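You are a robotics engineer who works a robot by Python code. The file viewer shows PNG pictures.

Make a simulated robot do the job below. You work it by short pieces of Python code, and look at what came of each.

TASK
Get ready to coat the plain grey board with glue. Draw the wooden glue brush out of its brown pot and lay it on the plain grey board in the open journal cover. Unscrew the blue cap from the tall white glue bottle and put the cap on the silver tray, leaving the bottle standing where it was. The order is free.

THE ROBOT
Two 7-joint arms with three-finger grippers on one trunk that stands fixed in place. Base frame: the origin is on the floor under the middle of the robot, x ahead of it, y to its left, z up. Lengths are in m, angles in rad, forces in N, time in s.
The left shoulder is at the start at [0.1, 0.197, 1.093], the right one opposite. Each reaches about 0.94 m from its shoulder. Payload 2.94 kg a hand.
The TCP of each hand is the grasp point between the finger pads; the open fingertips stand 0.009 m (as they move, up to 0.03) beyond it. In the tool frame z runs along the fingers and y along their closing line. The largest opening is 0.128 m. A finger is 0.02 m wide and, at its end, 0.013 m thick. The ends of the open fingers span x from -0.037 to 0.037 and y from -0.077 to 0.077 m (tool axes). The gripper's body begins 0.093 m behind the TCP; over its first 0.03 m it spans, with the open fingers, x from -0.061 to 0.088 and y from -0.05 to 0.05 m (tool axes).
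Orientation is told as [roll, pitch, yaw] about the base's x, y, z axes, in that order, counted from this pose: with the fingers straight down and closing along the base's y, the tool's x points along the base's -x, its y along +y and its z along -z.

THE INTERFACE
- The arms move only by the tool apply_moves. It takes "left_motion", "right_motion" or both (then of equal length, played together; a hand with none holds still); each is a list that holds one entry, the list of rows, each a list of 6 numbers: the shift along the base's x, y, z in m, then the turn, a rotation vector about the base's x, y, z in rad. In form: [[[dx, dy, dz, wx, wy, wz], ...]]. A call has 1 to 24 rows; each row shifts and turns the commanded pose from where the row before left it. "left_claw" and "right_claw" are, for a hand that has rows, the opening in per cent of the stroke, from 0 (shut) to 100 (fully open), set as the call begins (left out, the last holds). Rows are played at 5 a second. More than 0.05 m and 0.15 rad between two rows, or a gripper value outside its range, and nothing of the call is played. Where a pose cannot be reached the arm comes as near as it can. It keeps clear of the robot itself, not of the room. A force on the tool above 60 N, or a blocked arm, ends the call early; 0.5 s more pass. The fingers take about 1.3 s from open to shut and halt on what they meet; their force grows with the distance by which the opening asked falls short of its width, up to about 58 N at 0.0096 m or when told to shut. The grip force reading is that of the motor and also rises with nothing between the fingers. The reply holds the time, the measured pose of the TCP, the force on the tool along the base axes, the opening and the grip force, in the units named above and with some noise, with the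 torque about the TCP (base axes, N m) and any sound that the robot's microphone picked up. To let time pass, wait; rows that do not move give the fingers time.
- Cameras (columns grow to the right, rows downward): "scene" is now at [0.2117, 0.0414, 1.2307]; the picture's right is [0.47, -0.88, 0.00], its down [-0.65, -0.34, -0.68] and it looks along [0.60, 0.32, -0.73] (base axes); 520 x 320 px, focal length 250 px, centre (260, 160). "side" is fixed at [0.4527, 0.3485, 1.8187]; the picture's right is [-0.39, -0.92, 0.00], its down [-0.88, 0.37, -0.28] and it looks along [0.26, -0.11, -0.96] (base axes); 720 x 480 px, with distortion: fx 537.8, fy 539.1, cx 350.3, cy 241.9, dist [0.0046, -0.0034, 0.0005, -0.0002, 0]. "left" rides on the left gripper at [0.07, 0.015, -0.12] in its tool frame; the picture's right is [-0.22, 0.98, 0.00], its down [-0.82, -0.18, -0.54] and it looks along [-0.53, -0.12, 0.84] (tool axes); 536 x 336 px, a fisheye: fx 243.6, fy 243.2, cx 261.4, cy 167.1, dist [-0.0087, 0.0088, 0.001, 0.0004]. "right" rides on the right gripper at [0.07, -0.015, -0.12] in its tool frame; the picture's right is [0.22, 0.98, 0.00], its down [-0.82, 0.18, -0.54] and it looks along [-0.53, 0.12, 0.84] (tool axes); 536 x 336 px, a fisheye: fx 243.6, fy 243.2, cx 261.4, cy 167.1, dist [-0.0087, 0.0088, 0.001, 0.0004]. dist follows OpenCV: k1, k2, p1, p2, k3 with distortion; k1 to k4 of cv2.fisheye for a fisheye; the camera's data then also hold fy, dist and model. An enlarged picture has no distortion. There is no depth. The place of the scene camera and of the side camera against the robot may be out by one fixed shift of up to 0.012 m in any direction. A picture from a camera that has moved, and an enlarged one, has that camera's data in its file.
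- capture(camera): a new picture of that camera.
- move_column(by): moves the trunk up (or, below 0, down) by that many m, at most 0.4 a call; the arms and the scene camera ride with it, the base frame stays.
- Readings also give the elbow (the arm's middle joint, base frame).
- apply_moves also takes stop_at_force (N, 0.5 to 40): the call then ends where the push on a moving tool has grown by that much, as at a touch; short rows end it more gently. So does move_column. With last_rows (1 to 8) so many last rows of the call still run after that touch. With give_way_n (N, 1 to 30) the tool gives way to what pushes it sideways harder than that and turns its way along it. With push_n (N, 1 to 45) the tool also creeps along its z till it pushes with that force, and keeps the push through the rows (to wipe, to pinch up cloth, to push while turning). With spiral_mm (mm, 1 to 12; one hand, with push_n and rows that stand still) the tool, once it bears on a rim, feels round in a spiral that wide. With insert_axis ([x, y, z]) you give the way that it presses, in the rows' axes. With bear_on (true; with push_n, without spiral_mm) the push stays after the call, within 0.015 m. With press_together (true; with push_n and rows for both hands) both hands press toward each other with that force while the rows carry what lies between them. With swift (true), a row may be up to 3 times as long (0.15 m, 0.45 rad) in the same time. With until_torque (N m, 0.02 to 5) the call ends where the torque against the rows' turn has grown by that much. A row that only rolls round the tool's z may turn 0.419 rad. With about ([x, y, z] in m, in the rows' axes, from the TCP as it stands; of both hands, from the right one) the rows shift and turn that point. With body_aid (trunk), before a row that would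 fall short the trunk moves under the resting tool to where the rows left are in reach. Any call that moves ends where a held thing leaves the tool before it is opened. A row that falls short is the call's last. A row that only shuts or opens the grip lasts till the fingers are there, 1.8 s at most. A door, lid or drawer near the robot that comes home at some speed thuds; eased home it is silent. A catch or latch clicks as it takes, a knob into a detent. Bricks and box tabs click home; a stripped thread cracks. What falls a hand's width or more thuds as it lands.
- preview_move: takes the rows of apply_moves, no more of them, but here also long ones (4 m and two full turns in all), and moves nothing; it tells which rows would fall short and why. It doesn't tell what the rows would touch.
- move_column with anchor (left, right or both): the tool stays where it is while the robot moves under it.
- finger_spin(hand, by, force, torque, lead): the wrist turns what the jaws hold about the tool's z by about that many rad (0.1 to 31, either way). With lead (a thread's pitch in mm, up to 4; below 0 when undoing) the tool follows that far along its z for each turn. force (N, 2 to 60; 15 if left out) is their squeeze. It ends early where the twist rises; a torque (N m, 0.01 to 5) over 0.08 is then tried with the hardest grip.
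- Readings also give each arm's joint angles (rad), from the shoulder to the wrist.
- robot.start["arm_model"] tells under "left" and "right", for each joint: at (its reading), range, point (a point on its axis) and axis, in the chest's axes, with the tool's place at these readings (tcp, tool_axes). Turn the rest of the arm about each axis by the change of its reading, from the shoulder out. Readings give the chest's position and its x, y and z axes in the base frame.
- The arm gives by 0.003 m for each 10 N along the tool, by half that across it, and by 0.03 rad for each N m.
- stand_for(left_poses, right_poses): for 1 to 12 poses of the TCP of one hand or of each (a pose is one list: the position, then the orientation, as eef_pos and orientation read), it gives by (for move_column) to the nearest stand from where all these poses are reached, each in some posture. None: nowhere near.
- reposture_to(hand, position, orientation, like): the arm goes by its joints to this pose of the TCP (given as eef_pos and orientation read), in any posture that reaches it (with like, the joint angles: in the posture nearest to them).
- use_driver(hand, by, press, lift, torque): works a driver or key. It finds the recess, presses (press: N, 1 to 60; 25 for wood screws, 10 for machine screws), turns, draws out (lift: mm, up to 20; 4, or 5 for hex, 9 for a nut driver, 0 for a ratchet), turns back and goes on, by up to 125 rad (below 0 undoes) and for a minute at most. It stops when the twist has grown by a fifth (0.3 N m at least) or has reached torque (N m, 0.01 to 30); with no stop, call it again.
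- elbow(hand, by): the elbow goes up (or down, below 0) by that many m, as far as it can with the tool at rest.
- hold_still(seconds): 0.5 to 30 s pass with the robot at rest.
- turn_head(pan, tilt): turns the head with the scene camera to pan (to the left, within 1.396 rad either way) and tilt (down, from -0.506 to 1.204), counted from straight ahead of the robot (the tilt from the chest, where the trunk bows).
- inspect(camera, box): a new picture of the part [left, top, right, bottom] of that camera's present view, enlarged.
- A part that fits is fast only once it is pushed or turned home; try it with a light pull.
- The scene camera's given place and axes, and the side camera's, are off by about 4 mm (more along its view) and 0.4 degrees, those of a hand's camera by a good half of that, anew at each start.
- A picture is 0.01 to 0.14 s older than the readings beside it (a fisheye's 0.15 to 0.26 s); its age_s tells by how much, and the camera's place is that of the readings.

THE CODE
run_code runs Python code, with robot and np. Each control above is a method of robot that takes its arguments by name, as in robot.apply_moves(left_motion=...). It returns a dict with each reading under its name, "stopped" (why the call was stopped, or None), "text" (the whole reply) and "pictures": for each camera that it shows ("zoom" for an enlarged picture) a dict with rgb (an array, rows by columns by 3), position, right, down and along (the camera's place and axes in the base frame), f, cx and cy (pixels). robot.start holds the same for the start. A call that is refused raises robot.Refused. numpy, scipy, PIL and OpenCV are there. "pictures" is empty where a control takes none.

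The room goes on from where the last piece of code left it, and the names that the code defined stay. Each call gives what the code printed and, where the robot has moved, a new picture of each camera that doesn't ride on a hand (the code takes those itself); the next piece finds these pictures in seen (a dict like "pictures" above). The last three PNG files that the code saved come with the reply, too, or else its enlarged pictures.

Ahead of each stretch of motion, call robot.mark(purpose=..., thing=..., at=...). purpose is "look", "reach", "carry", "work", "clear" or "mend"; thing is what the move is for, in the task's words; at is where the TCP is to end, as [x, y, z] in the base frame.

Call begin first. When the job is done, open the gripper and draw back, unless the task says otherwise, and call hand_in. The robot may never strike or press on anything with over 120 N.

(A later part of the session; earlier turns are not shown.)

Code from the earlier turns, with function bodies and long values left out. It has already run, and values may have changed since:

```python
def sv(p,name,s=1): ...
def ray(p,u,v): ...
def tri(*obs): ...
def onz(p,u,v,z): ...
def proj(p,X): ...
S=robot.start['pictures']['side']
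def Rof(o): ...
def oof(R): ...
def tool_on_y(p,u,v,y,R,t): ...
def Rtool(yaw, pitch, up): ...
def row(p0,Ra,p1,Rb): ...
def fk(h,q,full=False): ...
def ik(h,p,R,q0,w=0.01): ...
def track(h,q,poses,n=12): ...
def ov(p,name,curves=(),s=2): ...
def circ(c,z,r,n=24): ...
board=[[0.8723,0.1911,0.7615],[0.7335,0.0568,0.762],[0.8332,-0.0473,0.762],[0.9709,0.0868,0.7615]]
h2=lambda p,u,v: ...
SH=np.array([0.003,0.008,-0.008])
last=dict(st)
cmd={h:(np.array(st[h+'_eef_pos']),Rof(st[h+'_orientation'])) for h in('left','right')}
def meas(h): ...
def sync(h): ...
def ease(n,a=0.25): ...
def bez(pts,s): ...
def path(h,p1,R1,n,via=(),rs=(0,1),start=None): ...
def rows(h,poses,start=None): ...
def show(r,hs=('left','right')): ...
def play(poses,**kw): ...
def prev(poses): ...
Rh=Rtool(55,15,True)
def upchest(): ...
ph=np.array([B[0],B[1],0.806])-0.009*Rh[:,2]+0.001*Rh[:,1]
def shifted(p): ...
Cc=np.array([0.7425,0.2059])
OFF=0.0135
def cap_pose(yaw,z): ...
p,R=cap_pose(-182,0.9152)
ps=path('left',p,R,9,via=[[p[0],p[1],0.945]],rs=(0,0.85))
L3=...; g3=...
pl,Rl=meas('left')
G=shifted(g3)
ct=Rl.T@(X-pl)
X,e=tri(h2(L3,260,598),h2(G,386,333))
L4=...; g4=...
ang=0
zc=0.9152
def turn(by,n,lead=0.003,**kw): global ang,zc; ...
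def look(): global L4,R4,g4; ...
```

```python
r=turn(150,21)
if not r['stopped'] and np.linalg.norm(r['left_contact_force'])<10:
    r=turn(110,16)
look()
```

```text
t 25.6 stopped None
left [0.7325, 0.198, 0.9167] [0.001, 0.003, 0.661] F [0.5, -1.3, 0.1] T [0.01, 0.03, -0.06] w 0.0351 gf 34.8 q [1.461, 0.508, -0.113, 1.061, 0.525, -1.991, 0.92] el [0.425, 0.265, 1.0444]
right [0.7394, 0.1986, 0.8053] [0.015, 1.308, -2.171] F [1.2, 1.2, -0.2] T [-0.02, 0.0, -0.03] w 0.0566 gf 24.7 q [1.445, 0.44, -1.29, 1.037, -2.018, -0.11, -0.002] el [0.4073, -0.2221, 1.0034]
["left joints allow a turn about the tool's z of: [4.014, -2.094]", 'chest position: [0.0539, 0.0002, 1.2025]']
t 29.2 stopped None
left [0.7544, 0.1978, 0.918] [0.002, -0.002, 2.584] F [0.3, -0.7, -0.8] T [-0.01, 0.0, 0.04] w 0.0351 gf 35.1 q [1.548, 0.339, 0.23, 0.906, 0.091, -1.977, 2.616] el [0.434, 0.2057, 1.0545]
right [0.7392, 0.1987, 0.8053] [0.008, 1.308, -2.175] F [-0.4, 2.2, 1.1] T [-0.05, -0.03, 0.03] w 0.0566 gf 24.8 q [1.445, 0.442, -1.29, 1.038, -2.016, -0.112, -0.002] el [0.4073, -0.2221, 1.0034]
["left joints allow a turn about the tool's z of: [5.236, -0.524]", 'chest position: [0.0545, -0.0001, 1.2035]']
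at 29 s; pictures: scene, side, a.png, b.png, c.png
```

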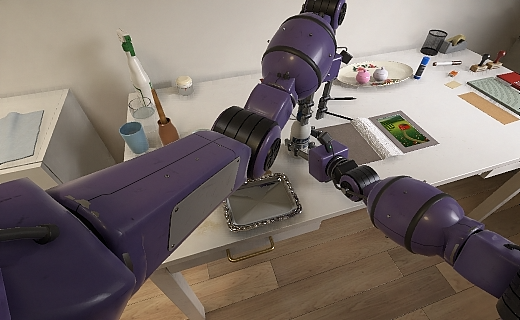

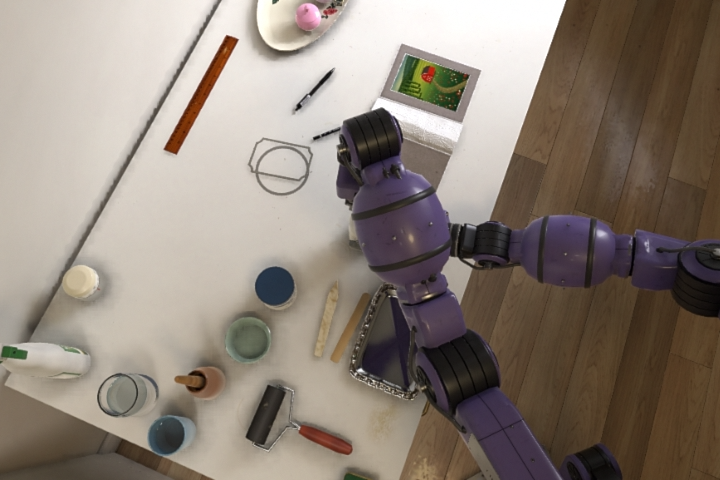

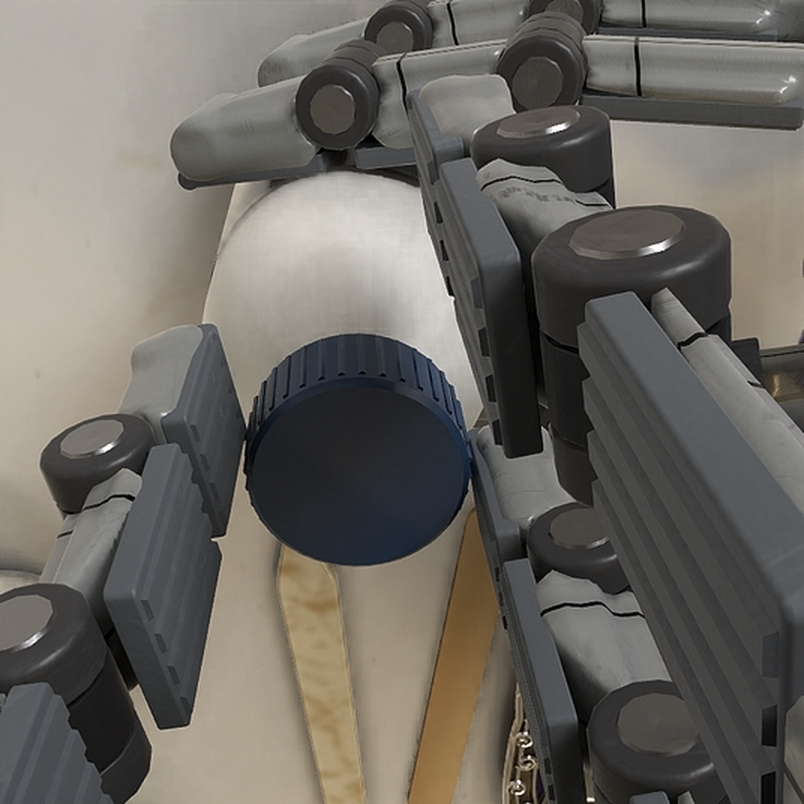

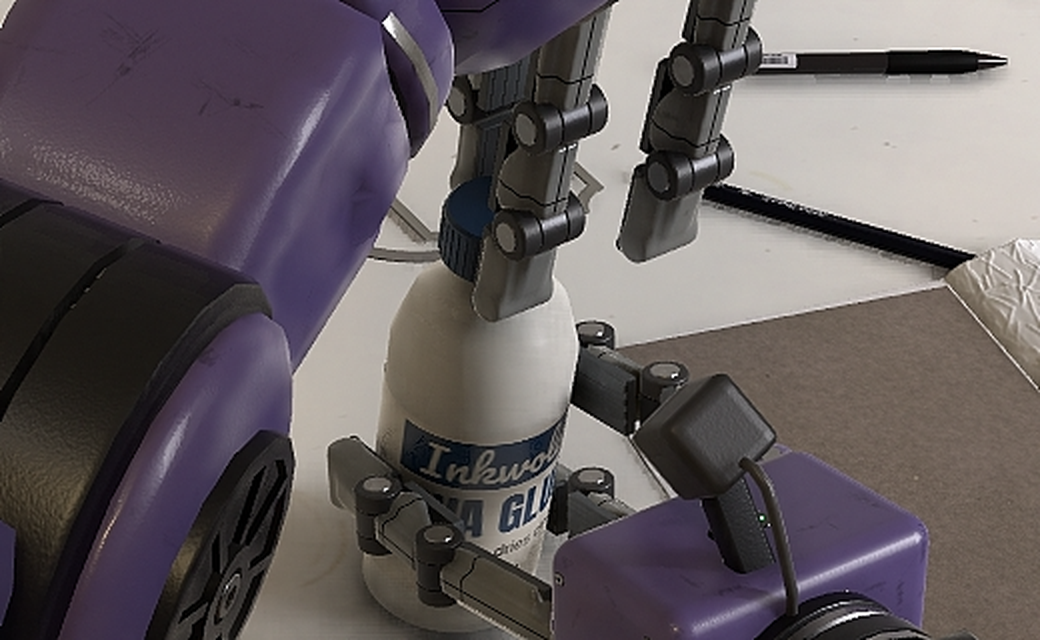

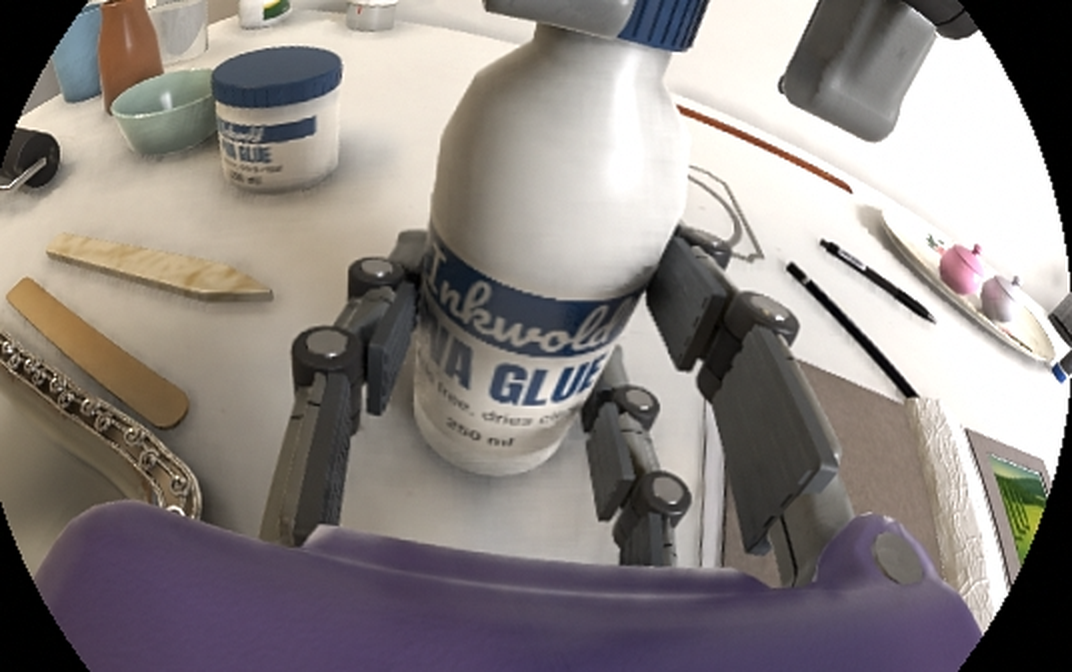

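```python
ps=[cap_pose(-182+ang,zc+dz) for dz in (0.0015,0.003,0.0045,0.006,0.008)]
prev({'left':ps+[cap_pose(-182+ang,zc+0.025)]})
robot.mark(purpose='work',thing='blue cap',at=list(map(float,ps[-1][0])))
r=play({'left':ps},stop_at_force=5);look()
```

```text
left_motion max step 0.017 0.0
every row is in reach
t 30.5 stopped None
left [0.7548, 0.1999, 0.9257] [0.002, -0.004, 2.583] F [0.3, -0.1, 1.2] T [-0.01, -0.01, 0.0] w 0.0351 gf 34.8 q [1.555, 0.34, 0.23, 0.915, 0.089, -1.991, 2.615] el [0.4348, 0.2067, 1.0564]
right [0.7392, 0.1984, 0.8053] [0.01, 1.31, -2.173] F [-0.7, 0.3, 0.2] T [0.01, -0.01, 0.01] w 0.0566 gf 24.1 q [1.445, 0.442, -1.292, 1.038, -2.016, -0.113, -0.002] el [0.4071, -0.2277, 1.0049]
["left joints allow a turn about the tool's z of: [5.236, -0.524]", 'chest position: [0.0545, -0.0001, 1.2035]']
at 31 s; pictures: scene, side, a.png, b.png, c.png
```

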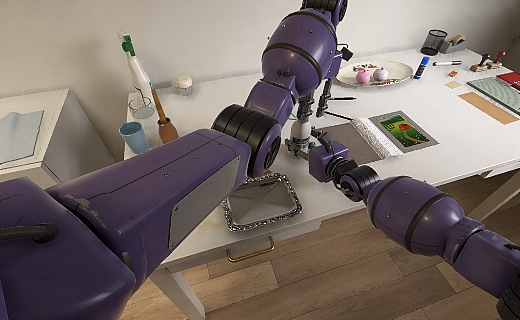

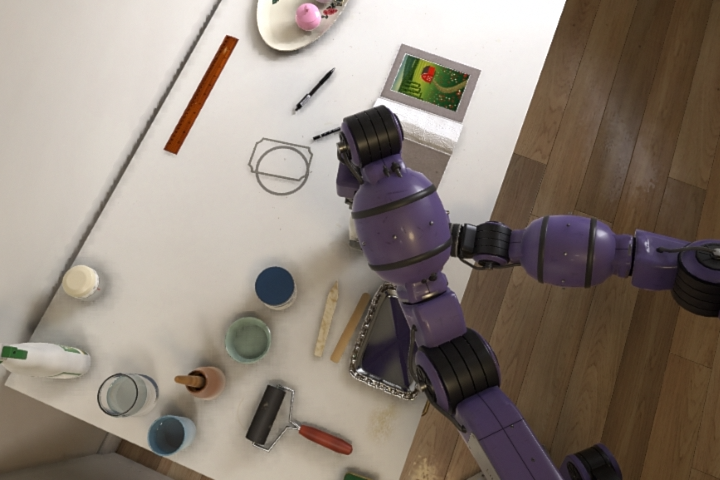

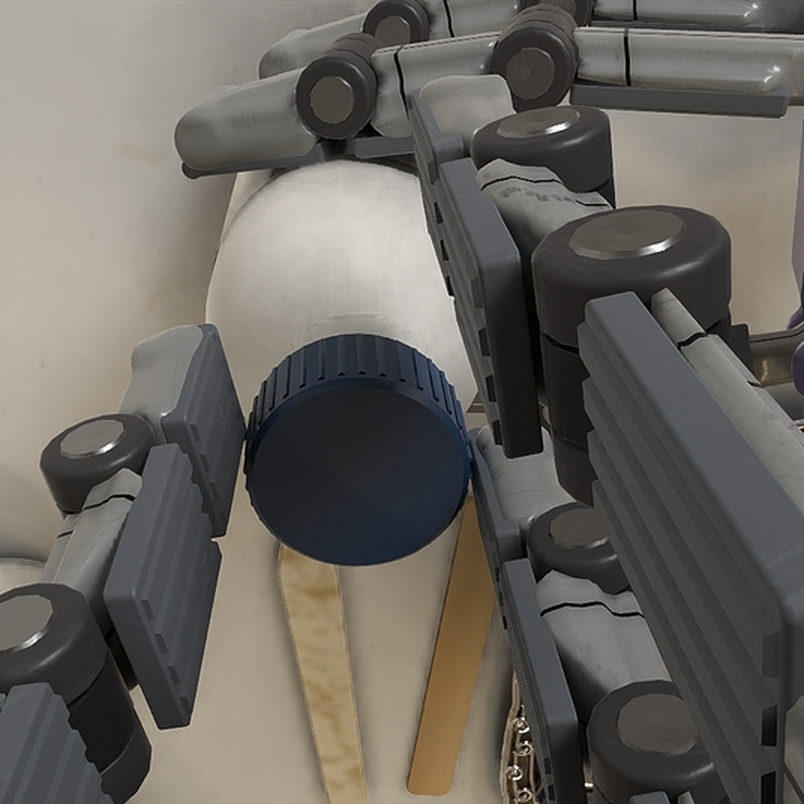

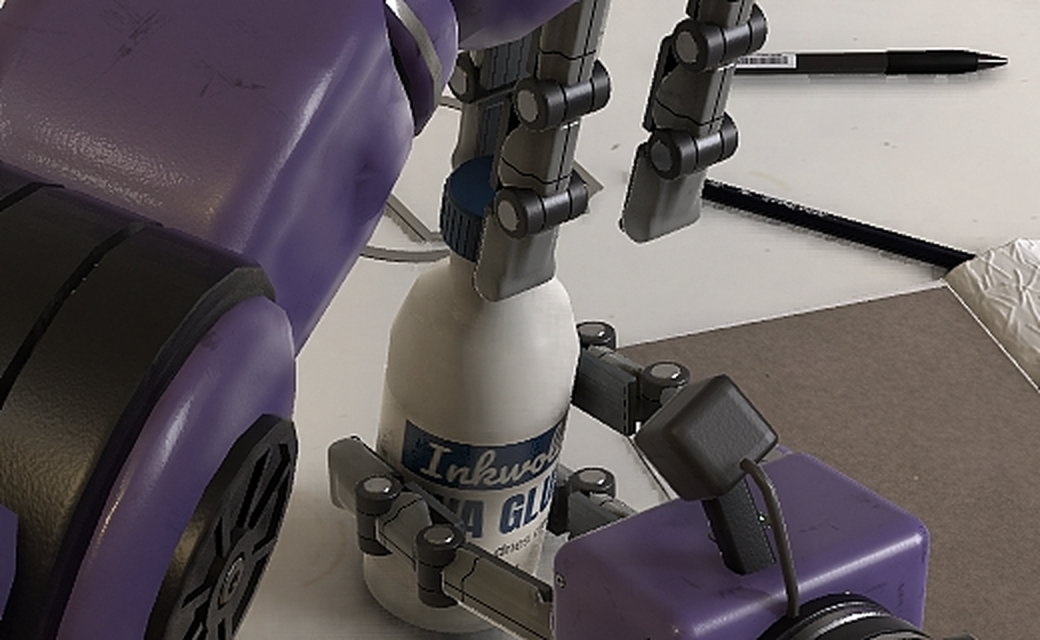

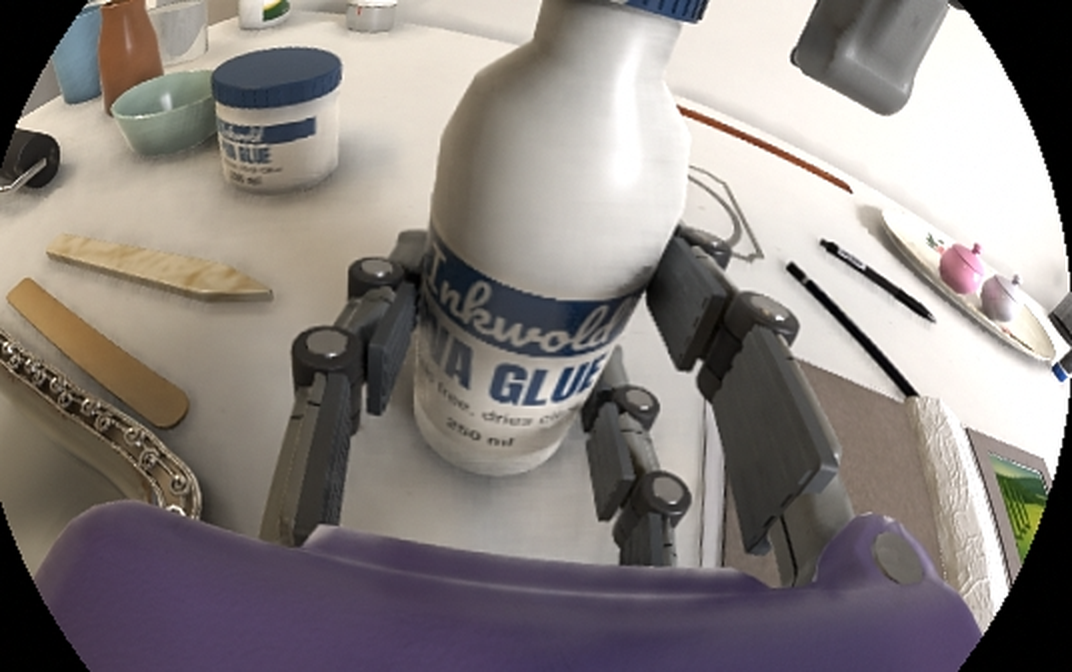

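```python
upchest()
Pb=np.array([0.5885,0.5895])
BC=np.mean(board,0)+SH;print(BC)
def lay_pose(head_yaw,phi,up,alpha=0,dg=0.043,h=0.015,dz=0.023):
    a=np.array([np.cos(np.radians(head_yaw)),np.sin(np.radians(head_yaw)),0])
    n=np.array([a[1],-a[0],0])
    z=np.sin(np.radians(phi))*n+np.cos(np.radians(phi))*np.array([0,0,-1])
    al=np.radians(alpha);z2=np.cos(al)*z+np.sin(al)*a;x=(np.cos(al)*a-np.sin(al)*z)*(-1 if up else 1)
    R=np.column_stack([x,np.cross(z2,x),z2]);g=BC-dg*a+[0,0,h]
    return g-dz*z2,R
T=np.array([0.521,0.229])
for up,ty in [(True,148),(True,60),(True,-20),(False,60),(False,100)]:
    print(up,ty)
    Rg=Rtool(50,5,up);pg=np.array([*Pb,0.90])-0.023*Rg[:,2]
    pL,RL=lay_pose(72,25,up,5)
    W=[(np.array([*T,0.785]),Rtool(ty,90,False)),(pg-0.08*Rg[:,2],Rg),(pg,Rg),(pg+[0,0,0.13],Rg),(pL+[0,0,0.15],RL),(pL,RL)]
    track('left',last['left_joint angles'],W)
    prev({'left':W[:4]})
```

```text
[0.855475 0.07985  0.75375 ]
True 148
   [ 0.76  0.55 -0.06  1.86  0.59 -2.01  3.  ] 0.0138 elbow [0.23 0.35 0.89] turn 0
   [ 0.76 -0.34  1.02  2.08 -0.27 -0.39  3.  ] 0.0019 elbow [0.16 0.07 0.86] turn 112
   [ 0.86 -0.14  1.08  1.86 -0.25 -0.38  3.  ] 0.0 elbow [0.21 0.13 0.85] turn 0
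   [ 0.99 -0.06  1.04  2.08 -0.29 -0.74  2.94] 0.0 elbow [0.26 0.15 0.87] turn 0
   [ 1.56  0.25 -0.1   0.98  0.24 -1.55  1.64] 0.0 elbow [0.43 0.16 1.05] turn 147
   [ 1.46  0.19 -0.13  0.74  0.2  -1.21  1.63] 0.0 elbow [0.41 0.15 1.01] turn 0
left_motion max step 0.308 1.961
every row is in reach
True 60
   [ 0.82  0.81 -0.31  1.88  0.87 -1.85  1.73] 0.0 elbow [0.25 0.42 0.95] turn 88
   [ 0.87 -0.39  1.15  2.09 -0.05 -0.38  2.71] 0.0 elbow [0.19 0.05 0.87] turn 173
   [ 0.95 -0.18  1.2   1.86 -0.06 -0.36  2.73] 0.0 elbow [0.24 0.11 0.87] turn 0
   [ 1.12 -0.12  1.19  2.09 -0.18 -0.71  2.71] 0.0 elbow [0.29 0.12 0.9 ] turn 0
   [ 1.56  0.15  0.1   0.98  0.04 -1.57  1.54] 0.0 elbow [0.42 0.13 1.04] turn 147
   [ 1.46  0.11  0.08  0.74  0.02 -1.22  1.54] 0.0 elbow [0.4  0.13 1.01] turn 0
left_motion max step 0.308 3.013
every row is in reach
True -20
   [ 0.89  0.95 -0.47  1.88  1.   -1.72  0.43] 0.0 elbow [0.26 0.44 0.99] turn 168
   [ 1.29  1.53 -1.68  2.09 -0.19 -1.81 -0.72] 0.0 elbow [0.25 0.52 1.18] turn 130
   [ 1.32  1.53 -1.67  1.86 -0.17 -1.58 -0.71] 0.0 elbow [0.25 0.52 1.18] turn 0
   [ 1.47  1.79 -1.58  2.09 -0.05 -1.53 -0.92] 0.0 elbow [0.2  0.54 1.26] turn 0
   [ 2.46  0.58 -2.57  1.44  1.09 -0.28 -3.  ] 0.0894 elbow [0.44 0.19 1.35] turn 147
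   [ 2.18  0.45 -2.57  1.18  1.06 -0.22 -3.  ] 0.0869 elbow [0.47 0.17 1.23] turn 0
left_motion max step 0.308 2.932
every row is in reach
False 60
   [ 0.82  0.81 -0.31  1.88  0.87 -1.85  1.73] 0.0 elbow [0.25 0.42 0.95] turn 88
   [ 0.49  1.35 -0.64  2.07 -0.45 -1.68  2.  ] 0.0 elbow [0.15 0.54 1.08] turn 85
   [ 0.55  1.36 -0.62  1.85 -0.4  -1.46  2.03] 0.0 elbow [0.17 0.54 1.09] turn 0
   [ 0.51  1.66 -0.46  2.06 -0.12 -1.51  1.99] 0.0 elbow [0.16 0.55 1.2 ] turn 0
   [ 1.84  0.65 -1.17  0.99  1.15 -1.2  -1.08] 0.0 elbow [0.46 0.25 1.16] turn 147
   [ 1.68  0.49 -1.22  0.75  1.09 -0.96 -1.14] 0.0 elbow [0.45 0.21 1.09] turn 0
left_motion max step 0.308 1.536
every row is in reach
False 100
   [ 0.8   0.74 -0.24  1.87  0.8  -1.91  2.37] 0.0 elbow [0.24 0.4  0.93] turn 48
   [ 0.66  1.44 -0.89  2.08 -0.37 -1.73  2.13] 0.0 elbow [0.18 0.54 1.11] turn 96
   [ 0.71  1.45 -0.87  1.85 -0.33 -1.51  2.16] 0.0 elbow [0.19 0.54 1.12] turn 0
   [ 0.74  1.73 -0.75  2.08 -0.08 -1.52  2.09] 0.0 elbow [0.18 0.55 1.22] turn 0
   [ 1.88  0.66 -1.26  0.99  1.23 -1.16 -1.06] 0.0 elbow [0.46 0.25 1.18] turn 147
   [ 1.71  0.5  -1.31  0.75  1.16 -0.93 -1.12] 0.0 elbow [0.45 0.21 1.1 ] turn 0
left_motion max step 0.308 1.678
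every row is in reach
at 31 s; pictures: scene, side
```

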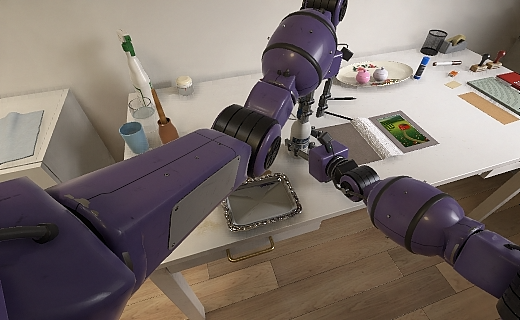

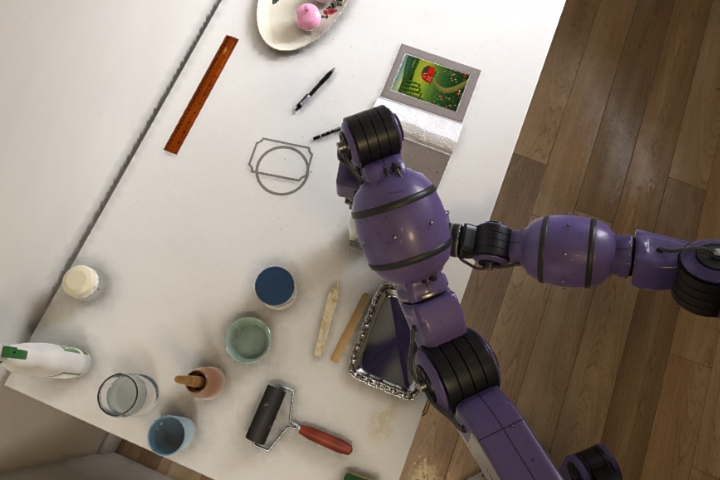

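```python
ps=[cap_pose(-182+ang,zc+dz) for dz in (0.012,0.018,0.024,0.028)]
Rt=Rtool(55,90,False);pt=np.array([*T,0.797])+OFF*Rt[:,0]
robot.mark(purpose='carry',thing='blue cap',at=[float(pt[0]),float(pt[1]),0.783])
r=play({'left':ps})
g4=robot.inspect(camera='scene',box=[250,92,360,160])['pictures']['zoom'];sv(g4,'b.png',2)
psl=path('left',pt,Rt,24,via=[[0.64,0.235,0.955],[pt[0],pt[1],0.93]],rs=(0.05,0.9))
rest=np.array([0.57,-0.09,0.88])
psr=[cmd['right']]*5+path('right',rest,Rh,19,via=[ph-0.16*Rh[:,2]])
ok=prev({'left':psl,'right':psr})
if ok and not r['stopped'] and r['left_eef_pos'][2]>0.94:
    robot.mark(purpose='carry',thing='blue cap',at=[float(pt[0]),float(pt[1]),0.783])
    r=play({'left':psl,'right':psr},right_claw=75)
    L5=robot.capture(camera='left')['pictures']['left'];sv(L5,'a.png',2)
    R5=robot.capture(camera='right')['pictures']['right'];sv(R5,'c.png',2)
```

```text
t 31.8 stopped None
left [0.7544, 0.1983, 0.946] [0.002, -0.002, 2.583] F [0.8, 0.2, 0.5] T [-0.02, -0.01, -0.04] w 0.0351 gf 35.2 q [1.571, 0.421, 0.077, 0.922, 0.279, -2.012, 2.7] el [0.439, 0.2277, 1.0697]
right [0.7392, 0.1983, 0.8053] [0.012, 1.31, -2.173] F [0.5, 0.4, 1.0] T [0.0, -0.03, -0.01] w 0.0566 gf 24.7 q [1.443, 0.442, -1.283, 1.042, -2.018, -0.108, -0.007] el [0.4068, -0.2258, 1.0016]
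["left joints allow a turn about the tool's z of: [4.014, -0.175]", 'chest position: [0.0539, -0.001, 1.202]']
left_motion max step 0.018 0.097
right_motion max step 0.023 0.0
every row is in reach
t 37.1 stopped None
left [0.5141, 0.2173, 0.7981] [0.002, 0.003, 0.963] F [0.3, 1.1, -0.1] T [0.03, 0.01, 0.02] w 0.0351 gf 35.2 q [1.066, 1.131, -0.759, 1.929, 1.168, -1.543, 1.895] el [0.2926, 0.4715, 1.0584]
right [0.5699, -0.088, 0.8783] [0.01, 1.31, -2.174] F [0.2, -0.6, 0.2] T [-0.02, -0.02, -0.03] w 0.0955 gf 0.1 q [0.927, 1.304, -1.002, 1.979, -2.03, -0.14, -0.045] el [0.2402, -0.5113, 1.0816]
["left joints allow a turn about the tool's z of: [4.887, -1.396]", "right joints allow a turn about the tool's z of: [3.316, -3.665]", 'chest position: [0.0537, -0.0008, 1.2031]']
at 37 s; pictures: scene, side, b.png, a.png, c.png
```

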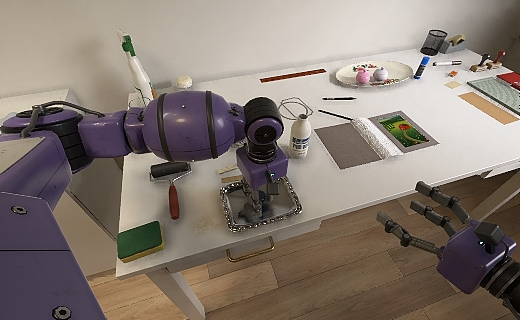

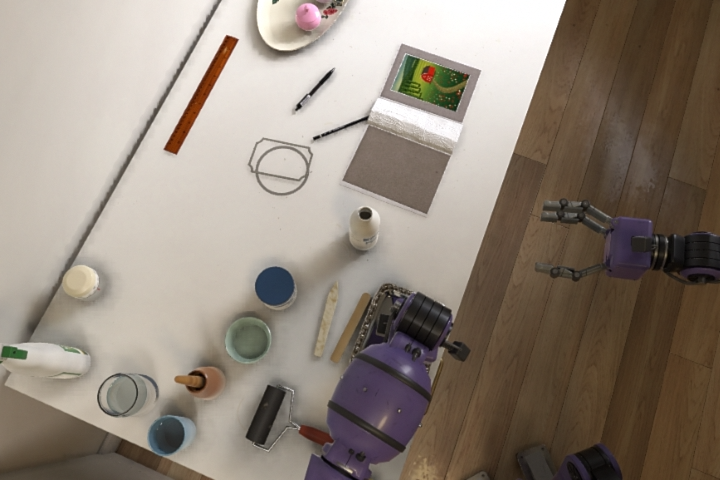

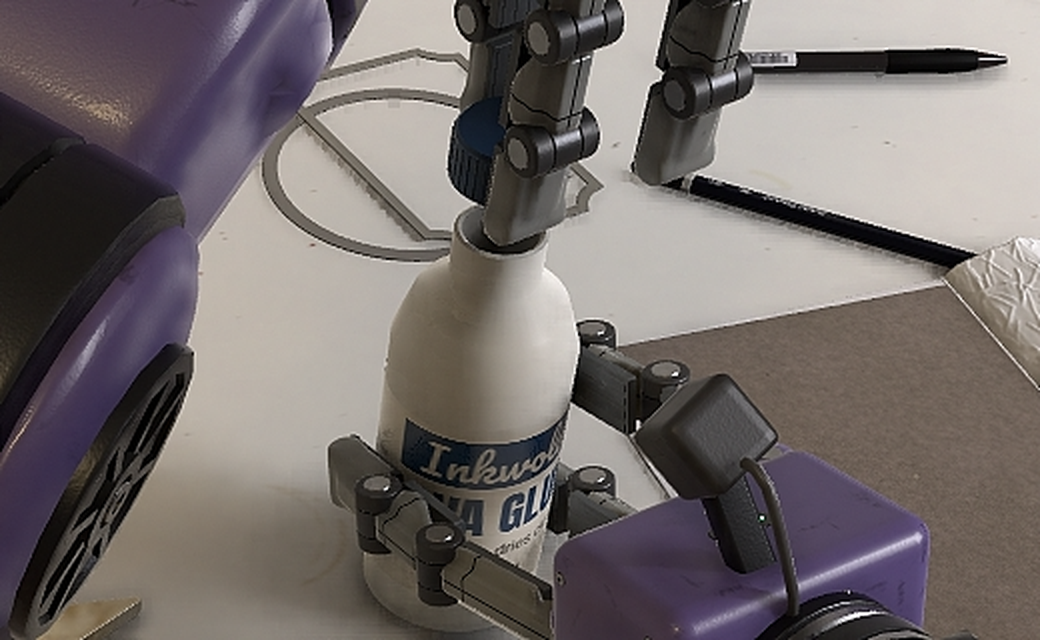

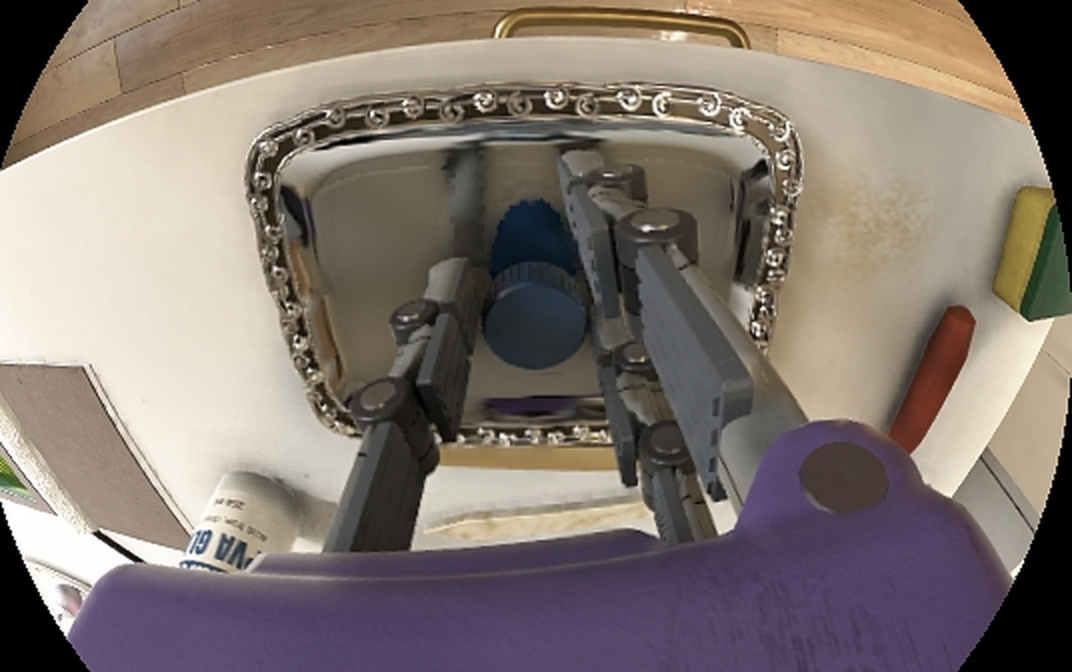

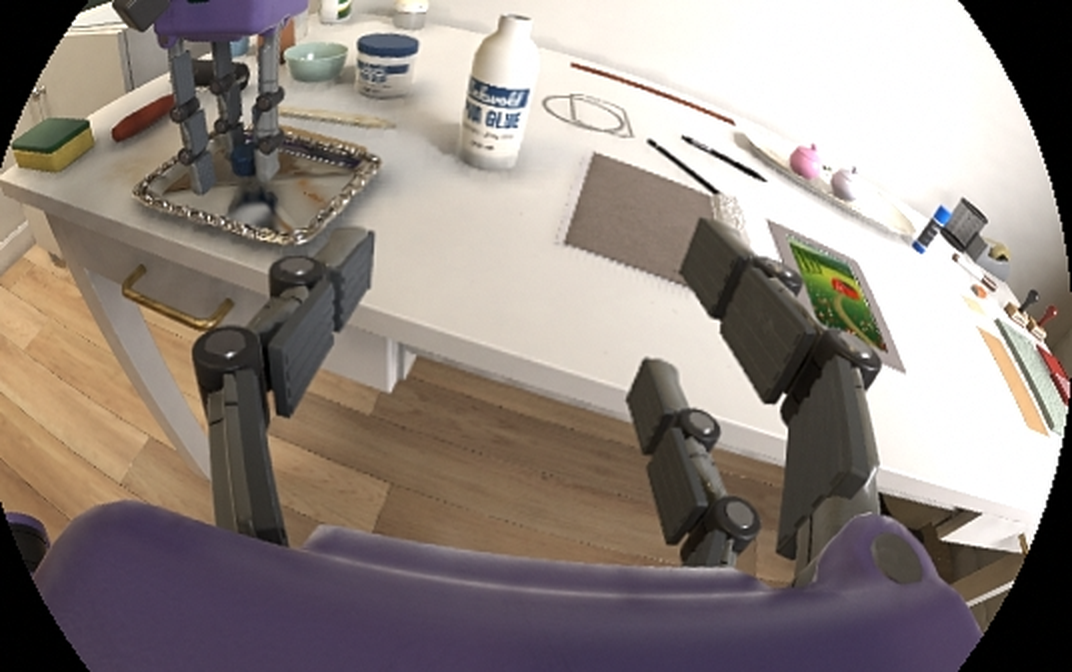

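```python
p0=cmd['left'][0];sh=-0.008*Rt[:,0]
ps=[(p0+sh*min(1,(i+1)/3)+[0,0,-dz],Rt) for i,dz in enumerate([0.003,0.006,0.009,0.011,0.0125,0.014,0.0155,0.017,0.0185,0.02,0.0215])]
robot.mark(purpose='carry',thing='blue cap',at=[float(ps[-1][0][0]),float(ps[-1][0][1]),0.783])
r=play({'left':ps},stop_at_force=3)
L5=robot.capture(camera='left')['pictures']['left'];sv(L5,'a.png',2)
R5=robot.inspect(camera='right',box=[70,40,190,130])['pictures']['zoom'];sv(R5,'c.png',2)
```

```text
t 39.4 stopped stopped in row 9 (left hand): the force on the tool changed by as much as was asked; the commanded pose now lies on the row's line, as far along as the tool got
left [0.5183, 0.2242, 0.7822] [0.002, 0.003, 0.963] F [-0.2, -0.4, 0.6] T [0.01, -0.02, 0.03] w 0.0351 gf 34.8 q [1.051, 1.124, -0.766, 1.892, 1.15, -1.513, 1.864] el [0.289, 0.4693, 1.0557]
right [0.5696, -0.0882, 0.8783] [0.01, 1.31, -2.173] F [0.1, 0.7, -0.2] T [0.0, 0.02, 0.01] w 0.0955 gf 0.0 q [0.927, 1.304, -1.004, 1.981, -2.032, -0.14, -0.045] el [0.237, -0.5095, 1.0811]
["left joints allow a turn about the tool's z of: [4.887, -1.396]", 'chest position: [0.0536, -0.0008, 1.2031]', "stopped in row 9 (left hand): the force on the tool changed by as much as was asked; the commanded pose now lies on the row's line, as far along as the tool got"]
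at 39 s; pictures: scene, side, a.png, c.png
```

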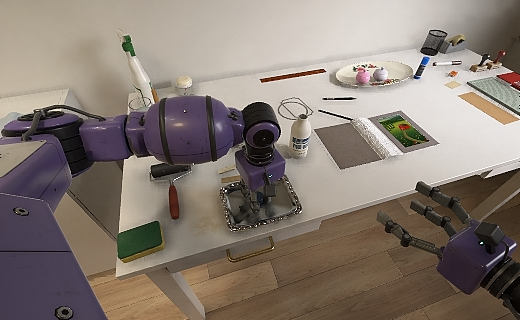

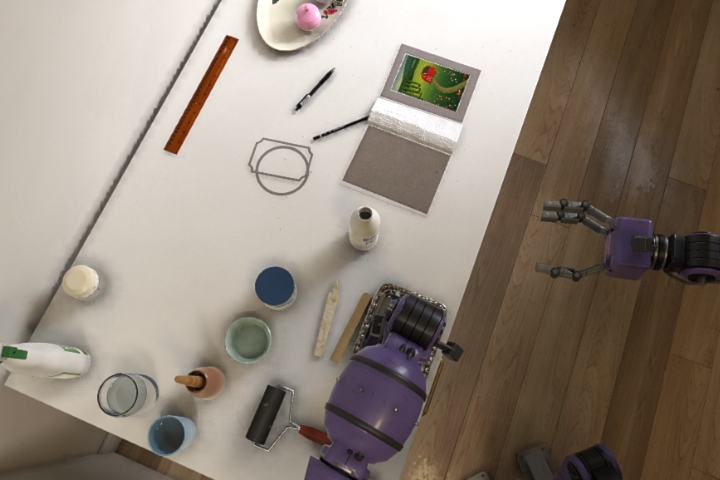

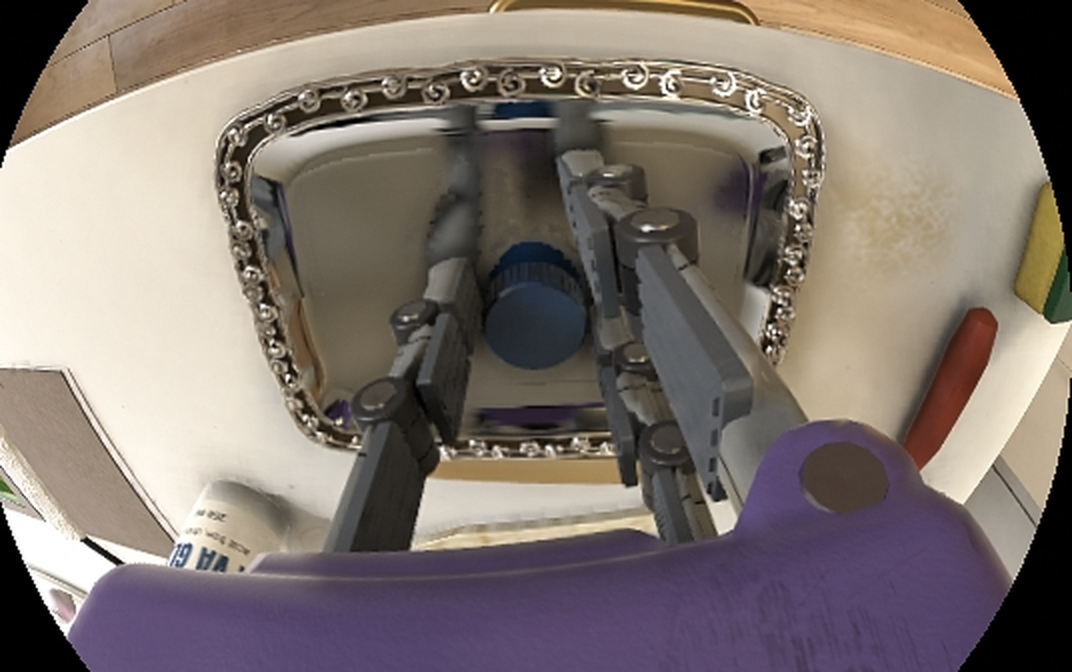

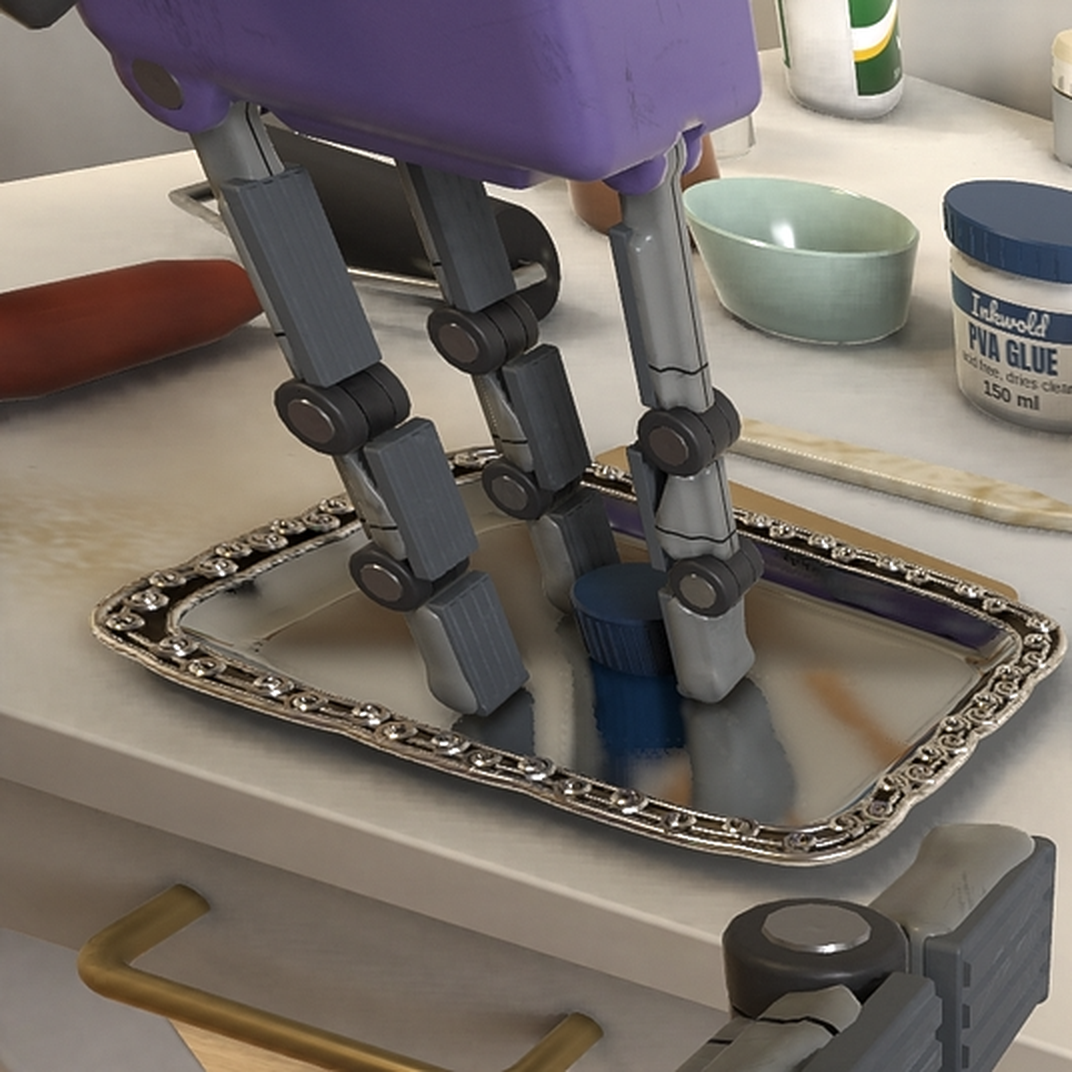

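```python
ra,rb=onz(S,273,388,0.785)+SH,onz(S,255,440,0.785)+SH;print(ra,rb,onz(S,70,362,0.77)+SH)
OBJ={'bottle':(0.7433,0.2053,0.029,0.898),'jar':(0.7025,0.4075,0.04,0.822),'bowl':(0.634,0.493,0.044,0.785),'pot':(0.589,0.590,0.031,0.845),'cup':(0.526,0.669,0.037,0.835),'glass':(0.619,0.721,0.041,0.852),'spray':(0.72,0.80,0.04,1.02),'tray':(0.521,0.229,0.11,0.768)}
for i,s in enumerate(np.linspace(0,1,4)): q=ra+(rb-ra)*s;OBJ['roller%d'%i]=(q[0],q[1],0.04,0.795)
def handpts(w):
    P_=[[x,y,z] for x in np.linspace(-0.061,0.055,5) for y in np.linspace(-0.055,0.055,5) for z in (-0.093,-0.13,-0.165)]
    P_+=[[x,y,z] for x in (0.06,0.092) for y in (-0.005,0.035) for z in (-0.1,-0.15)]
    P_+=[[x,y,z] for x in (-0.037,0,0.037) for y in (-w/2-0.02,w/2+0.02) for z in (-0.06,-0.03,0,0.029)]
    P_+=[[0.06*np.cos(a),0.06*np.sin(a),z] for a in np.linspace(0,6.28,9) for z in (-0.2,-0.24,-0.28)]
    return np.array(P_)
def clear(poses,P_):
    best={}
    for i,(p,R) in enumerate(poses):
        X=p+P_@R.T
        for n,(x,y,r_,top) in OBJ.items():
            dr=np.maximum(np.hypot(X[:,0]-x,X[:,1]-y)-r_,0);dz=np.maximum(X[:,2]-top,0);d=np.hypot(dr,dz).min()
            if d<best.get(n,(9,))[0]: best[n]=(round(float(d),3),i)
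    print({k:v for k,v in best.items() if v[0]<0.08})
Rg=Rtool(52,3,False);pg=np.array([*Pb,0.902])-0.023*Rg[:,2];pre=pg-0.07*Rg[:,2]
p0=cmd['left'][0]
ps=[cmd['left']]*3+path('left',pre,Rg,21,via=[p0+[0,0,0.17],pre-0.09*Rg[:,2]+[0,0,0.02]],rs=(0.08,0.95))
prev({'left':ps});clear(ps[8:]+[(pg,Rg)],handpts(0.051))
for hy,phi in [(72,15),(72,20),(72,25),(72,30),(44,20),(44,25),(44,30)]:
    pL,RL=lay_pose(hy,phi,False,3,dg=0.048)
    print(hy,phi,'wrist',(pL-0.238*RL[:,2]).round(3),robot.stand_for(left_poses=[list(pL)+list(oof(RL))])['text'],end=' ')
    prev({'left':[(pre,Rg),(pg,Rg),(pg+[0,0,0.13],Rg),(pL+[-0.04,0,0.15],RL),(pL+[0,0,0.03],RL),(pL,RL)]});clear([(pL,RL)],handpts(0.02))
```

```text
[0.532  0.4799 0.777 ] [0.4599 0.5415 0.777 ] [0.7283 0.821  0.762 ]
left_motion max step 0.023 0.101
every row is in reach
{'bowl': (0.078, 16), 'pot': (0.025, 16), 'cup': (0.036, 16), 'glass': (0.079, 16), 'tray': (0.068, 0), 'roller0': (0.022, 16), 'roller1': (0.022, 16), 'roller2': (0.022, 16), 'roller3': (0.022, 16)}
72 15 wrist [0.772 0.042 1.021] by: None left_motion max step 0.587 2.713
left hand would fall short: row 4, 5, 6 (row 4: the arm would meet the robot's body; short by 0.093 m and 0.419 rad; no clear posture reaches the last pose from here; it does with the tool turned by [-0.157, -0.506, -0.017] rad about the base axes; with body_aid the robot looks for a place from which the rows are in reach)
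{'bottle': (0.072, 0)}
72 20 wrist [0.752 0.049 1.014] by: None left_motion max step 0.586 2.653
left hand would fall short: row 4 (row 4: the arm would meet the robot's body; short by 0.076 m and 0.349 rad; another posture of the arm reaches the last pose; with body_aid the robot looks for a place from which the rows are in reach)
{'bottle': (0.066, 0)}
72 25 wrist [0.732 0.055 1.005] by: -0.1 left_motion max step 0.585 2.594
left hand would fall short: row 4 (row 4: the arm would meet the robot's body; short by 0.064 m and 0.279 rad; another posture of the arm reaches the last pose; with body_aid the robot looks for a place from which the rows are in reach)
{'bottle': (0.061, 0)}
72 30 wrist [0.712 0.061 0.994] by: -0.1 left_motion max step 0.584 2.535
left hand would fall short: row 4 (row 4: the arm would meet the robot's body; short by 0.056 m and 0.244 rad; another posture of the arm reaches the last pose; with body_aid the robot looks for a place from which the rows are in reach)
{'bottle': (0.049, 0)}
44 20 wrist [0.749 0.101 1.014] by: None left_motion max step 0.565 2.994
left hand would fall short: row 4 (row 4: the arm would meet the robot's body; short by 0.151 m and 0.803 rad; another posture of the arm reaches the last pose; with body_aid the robot looks for a place from which the rows are in reach)
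{'bottle': (0.035, 0)}
44 25 wrist [0.735 0.116 1.005] by: -0.1 left_motion max step 0.563 2.932
left hand would fall short: row 4 (row 4: the arm would meet the robot's body; short by 0.149 m and 0.768 rad; another posture of the arm reaches the last pose; with body_aid the robot looks for a place from which the rows are in reach)
{'bottle': (0.023, 0)}
44 30 wrist [0.721 0.131 0.994] by: -0.1 left_motion max step 0.562 2.871
left hand would fall short: row 4 (row 4: the arm would meet the robot's body; short by 0.149 m and 0.75 rad; another posture of the arm reaches the last pose; with body_aid the robot looks for a place from which the rows are in reach)
{'bottle': (0.008, 0)}
at 39 s; pictures: scene, side
```

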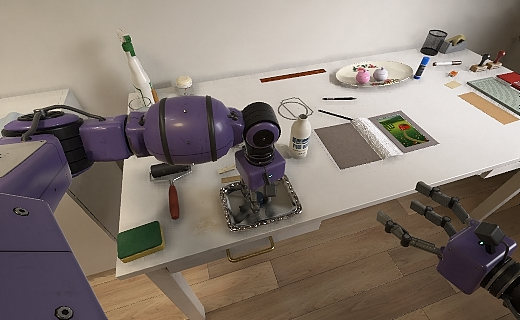

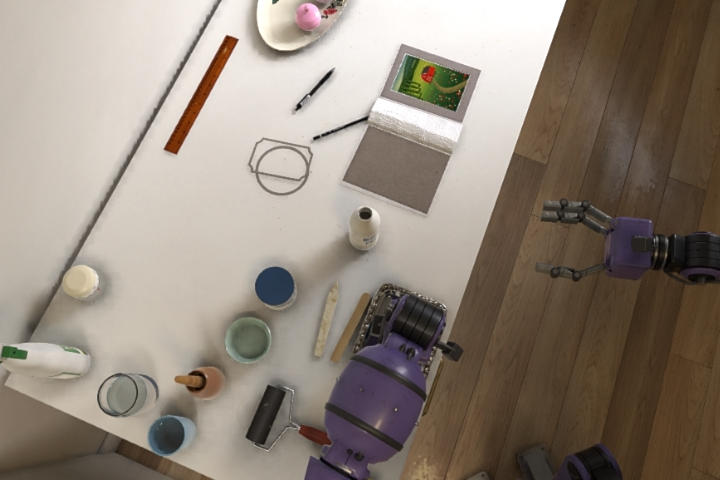

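```python
robot.mark(purpose='clear',thing='blue cap',at=[float(p0[0]),float(p0[1]),float(p0[2])])
r=play({'left':[cmd['left']]},left_claw=40)
ps=path('left',pre,Rg,21,via=[p0+[0,0,0.17],pre-0.09*Rg[:,2]+[0,0,0.02]],rs=(0.08,0.95))
if r['left_gripper_width']>0.048 and prev({'left':ps}):
    robot.mark(purpose='reach',thing='wooden glue brush',at=list(map(float,pg)))
    r=play({'left':ps})
    L6=robot.capture(camera='left')['pictures']['left']
    bl=[[[*Pb,z] for z in np.linspace(0.845,0.955,12)],circ(Pb,0.844,0.02)]
    ov(L6,'a.png',bl)
    s6=shifted(robot.inspect(camera='side',box=[130,320,310,440])['pictures']['zoom']);ov(s6,'b.png',bl)
    g6=shifted(robot.inspect(camera='scene',box=[100,75,240,165])['pictures']['zoom']);ov(g6,'c.png',bl)
```

```text
t 40.2 stopped None
left [0.5183, 0.2242, 0.7822] [0.002, 0.003, 0.963] F [0.5, 0.7, -0.1] T [-0.01, 0.0, -0.02] w 0.0509 gf 0.2 q [1.051, 1.124, -0.766, 1.892, 1.15, -1.513, 1.864] el [0.289, 0.4693, 1.0557]
right [0.5697, -0.0882, 0.8783] [0.012, 1.31, -2.173] F [-0.1, -0.5, 0.6] T [-0.02, 0.02, 0.01] w 0.0955 gf 0.1 q [0.927, 1.304, -1.004, 1.981, -2.03, -0.14, -0.045] el [0.237, -0.5095, 1.0811]
["left joints allow a turn about the tool's z of: [4.887, -1.396]", 'chest position: [0.0537, -0.0008, 1.2031]']
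left_motion max step 0.023 0.101
every row is in reach
t 44.8 stopped None
left [0.5317, 0.5169, 0.9078] [0.11, -1.52, 0.795] F [0.1, 0.1, 0.4] T [-0.03, -0.01, 0.01] w 0.0509 gf 0.1 q [0.881, 1.463, -1.15, 2.032, -0.314, -1.792, 2.217] el [0.2146, 0.5334, 1.1288]
right [0.5698, -0.0882, 0.8782] [0.01, 1.31, -2.173] F [-0.1, -0.4, -0.1] T [-0.01, -0.01, -0.03] w 0.0955 gf 0.2 q [0.927, 1.306, -1.002, 1.981, -2.03, -0.14, -0.045] el [0.2405, -0.5094, 1.0831]
["left joints allow a turn about the tool's z of: [4.189, -2.967]", 'chest position: [0.0539, -0.0008, 1.2028]']
at 45 s; pictures: scene, side, a.png, b.png, c.png
```

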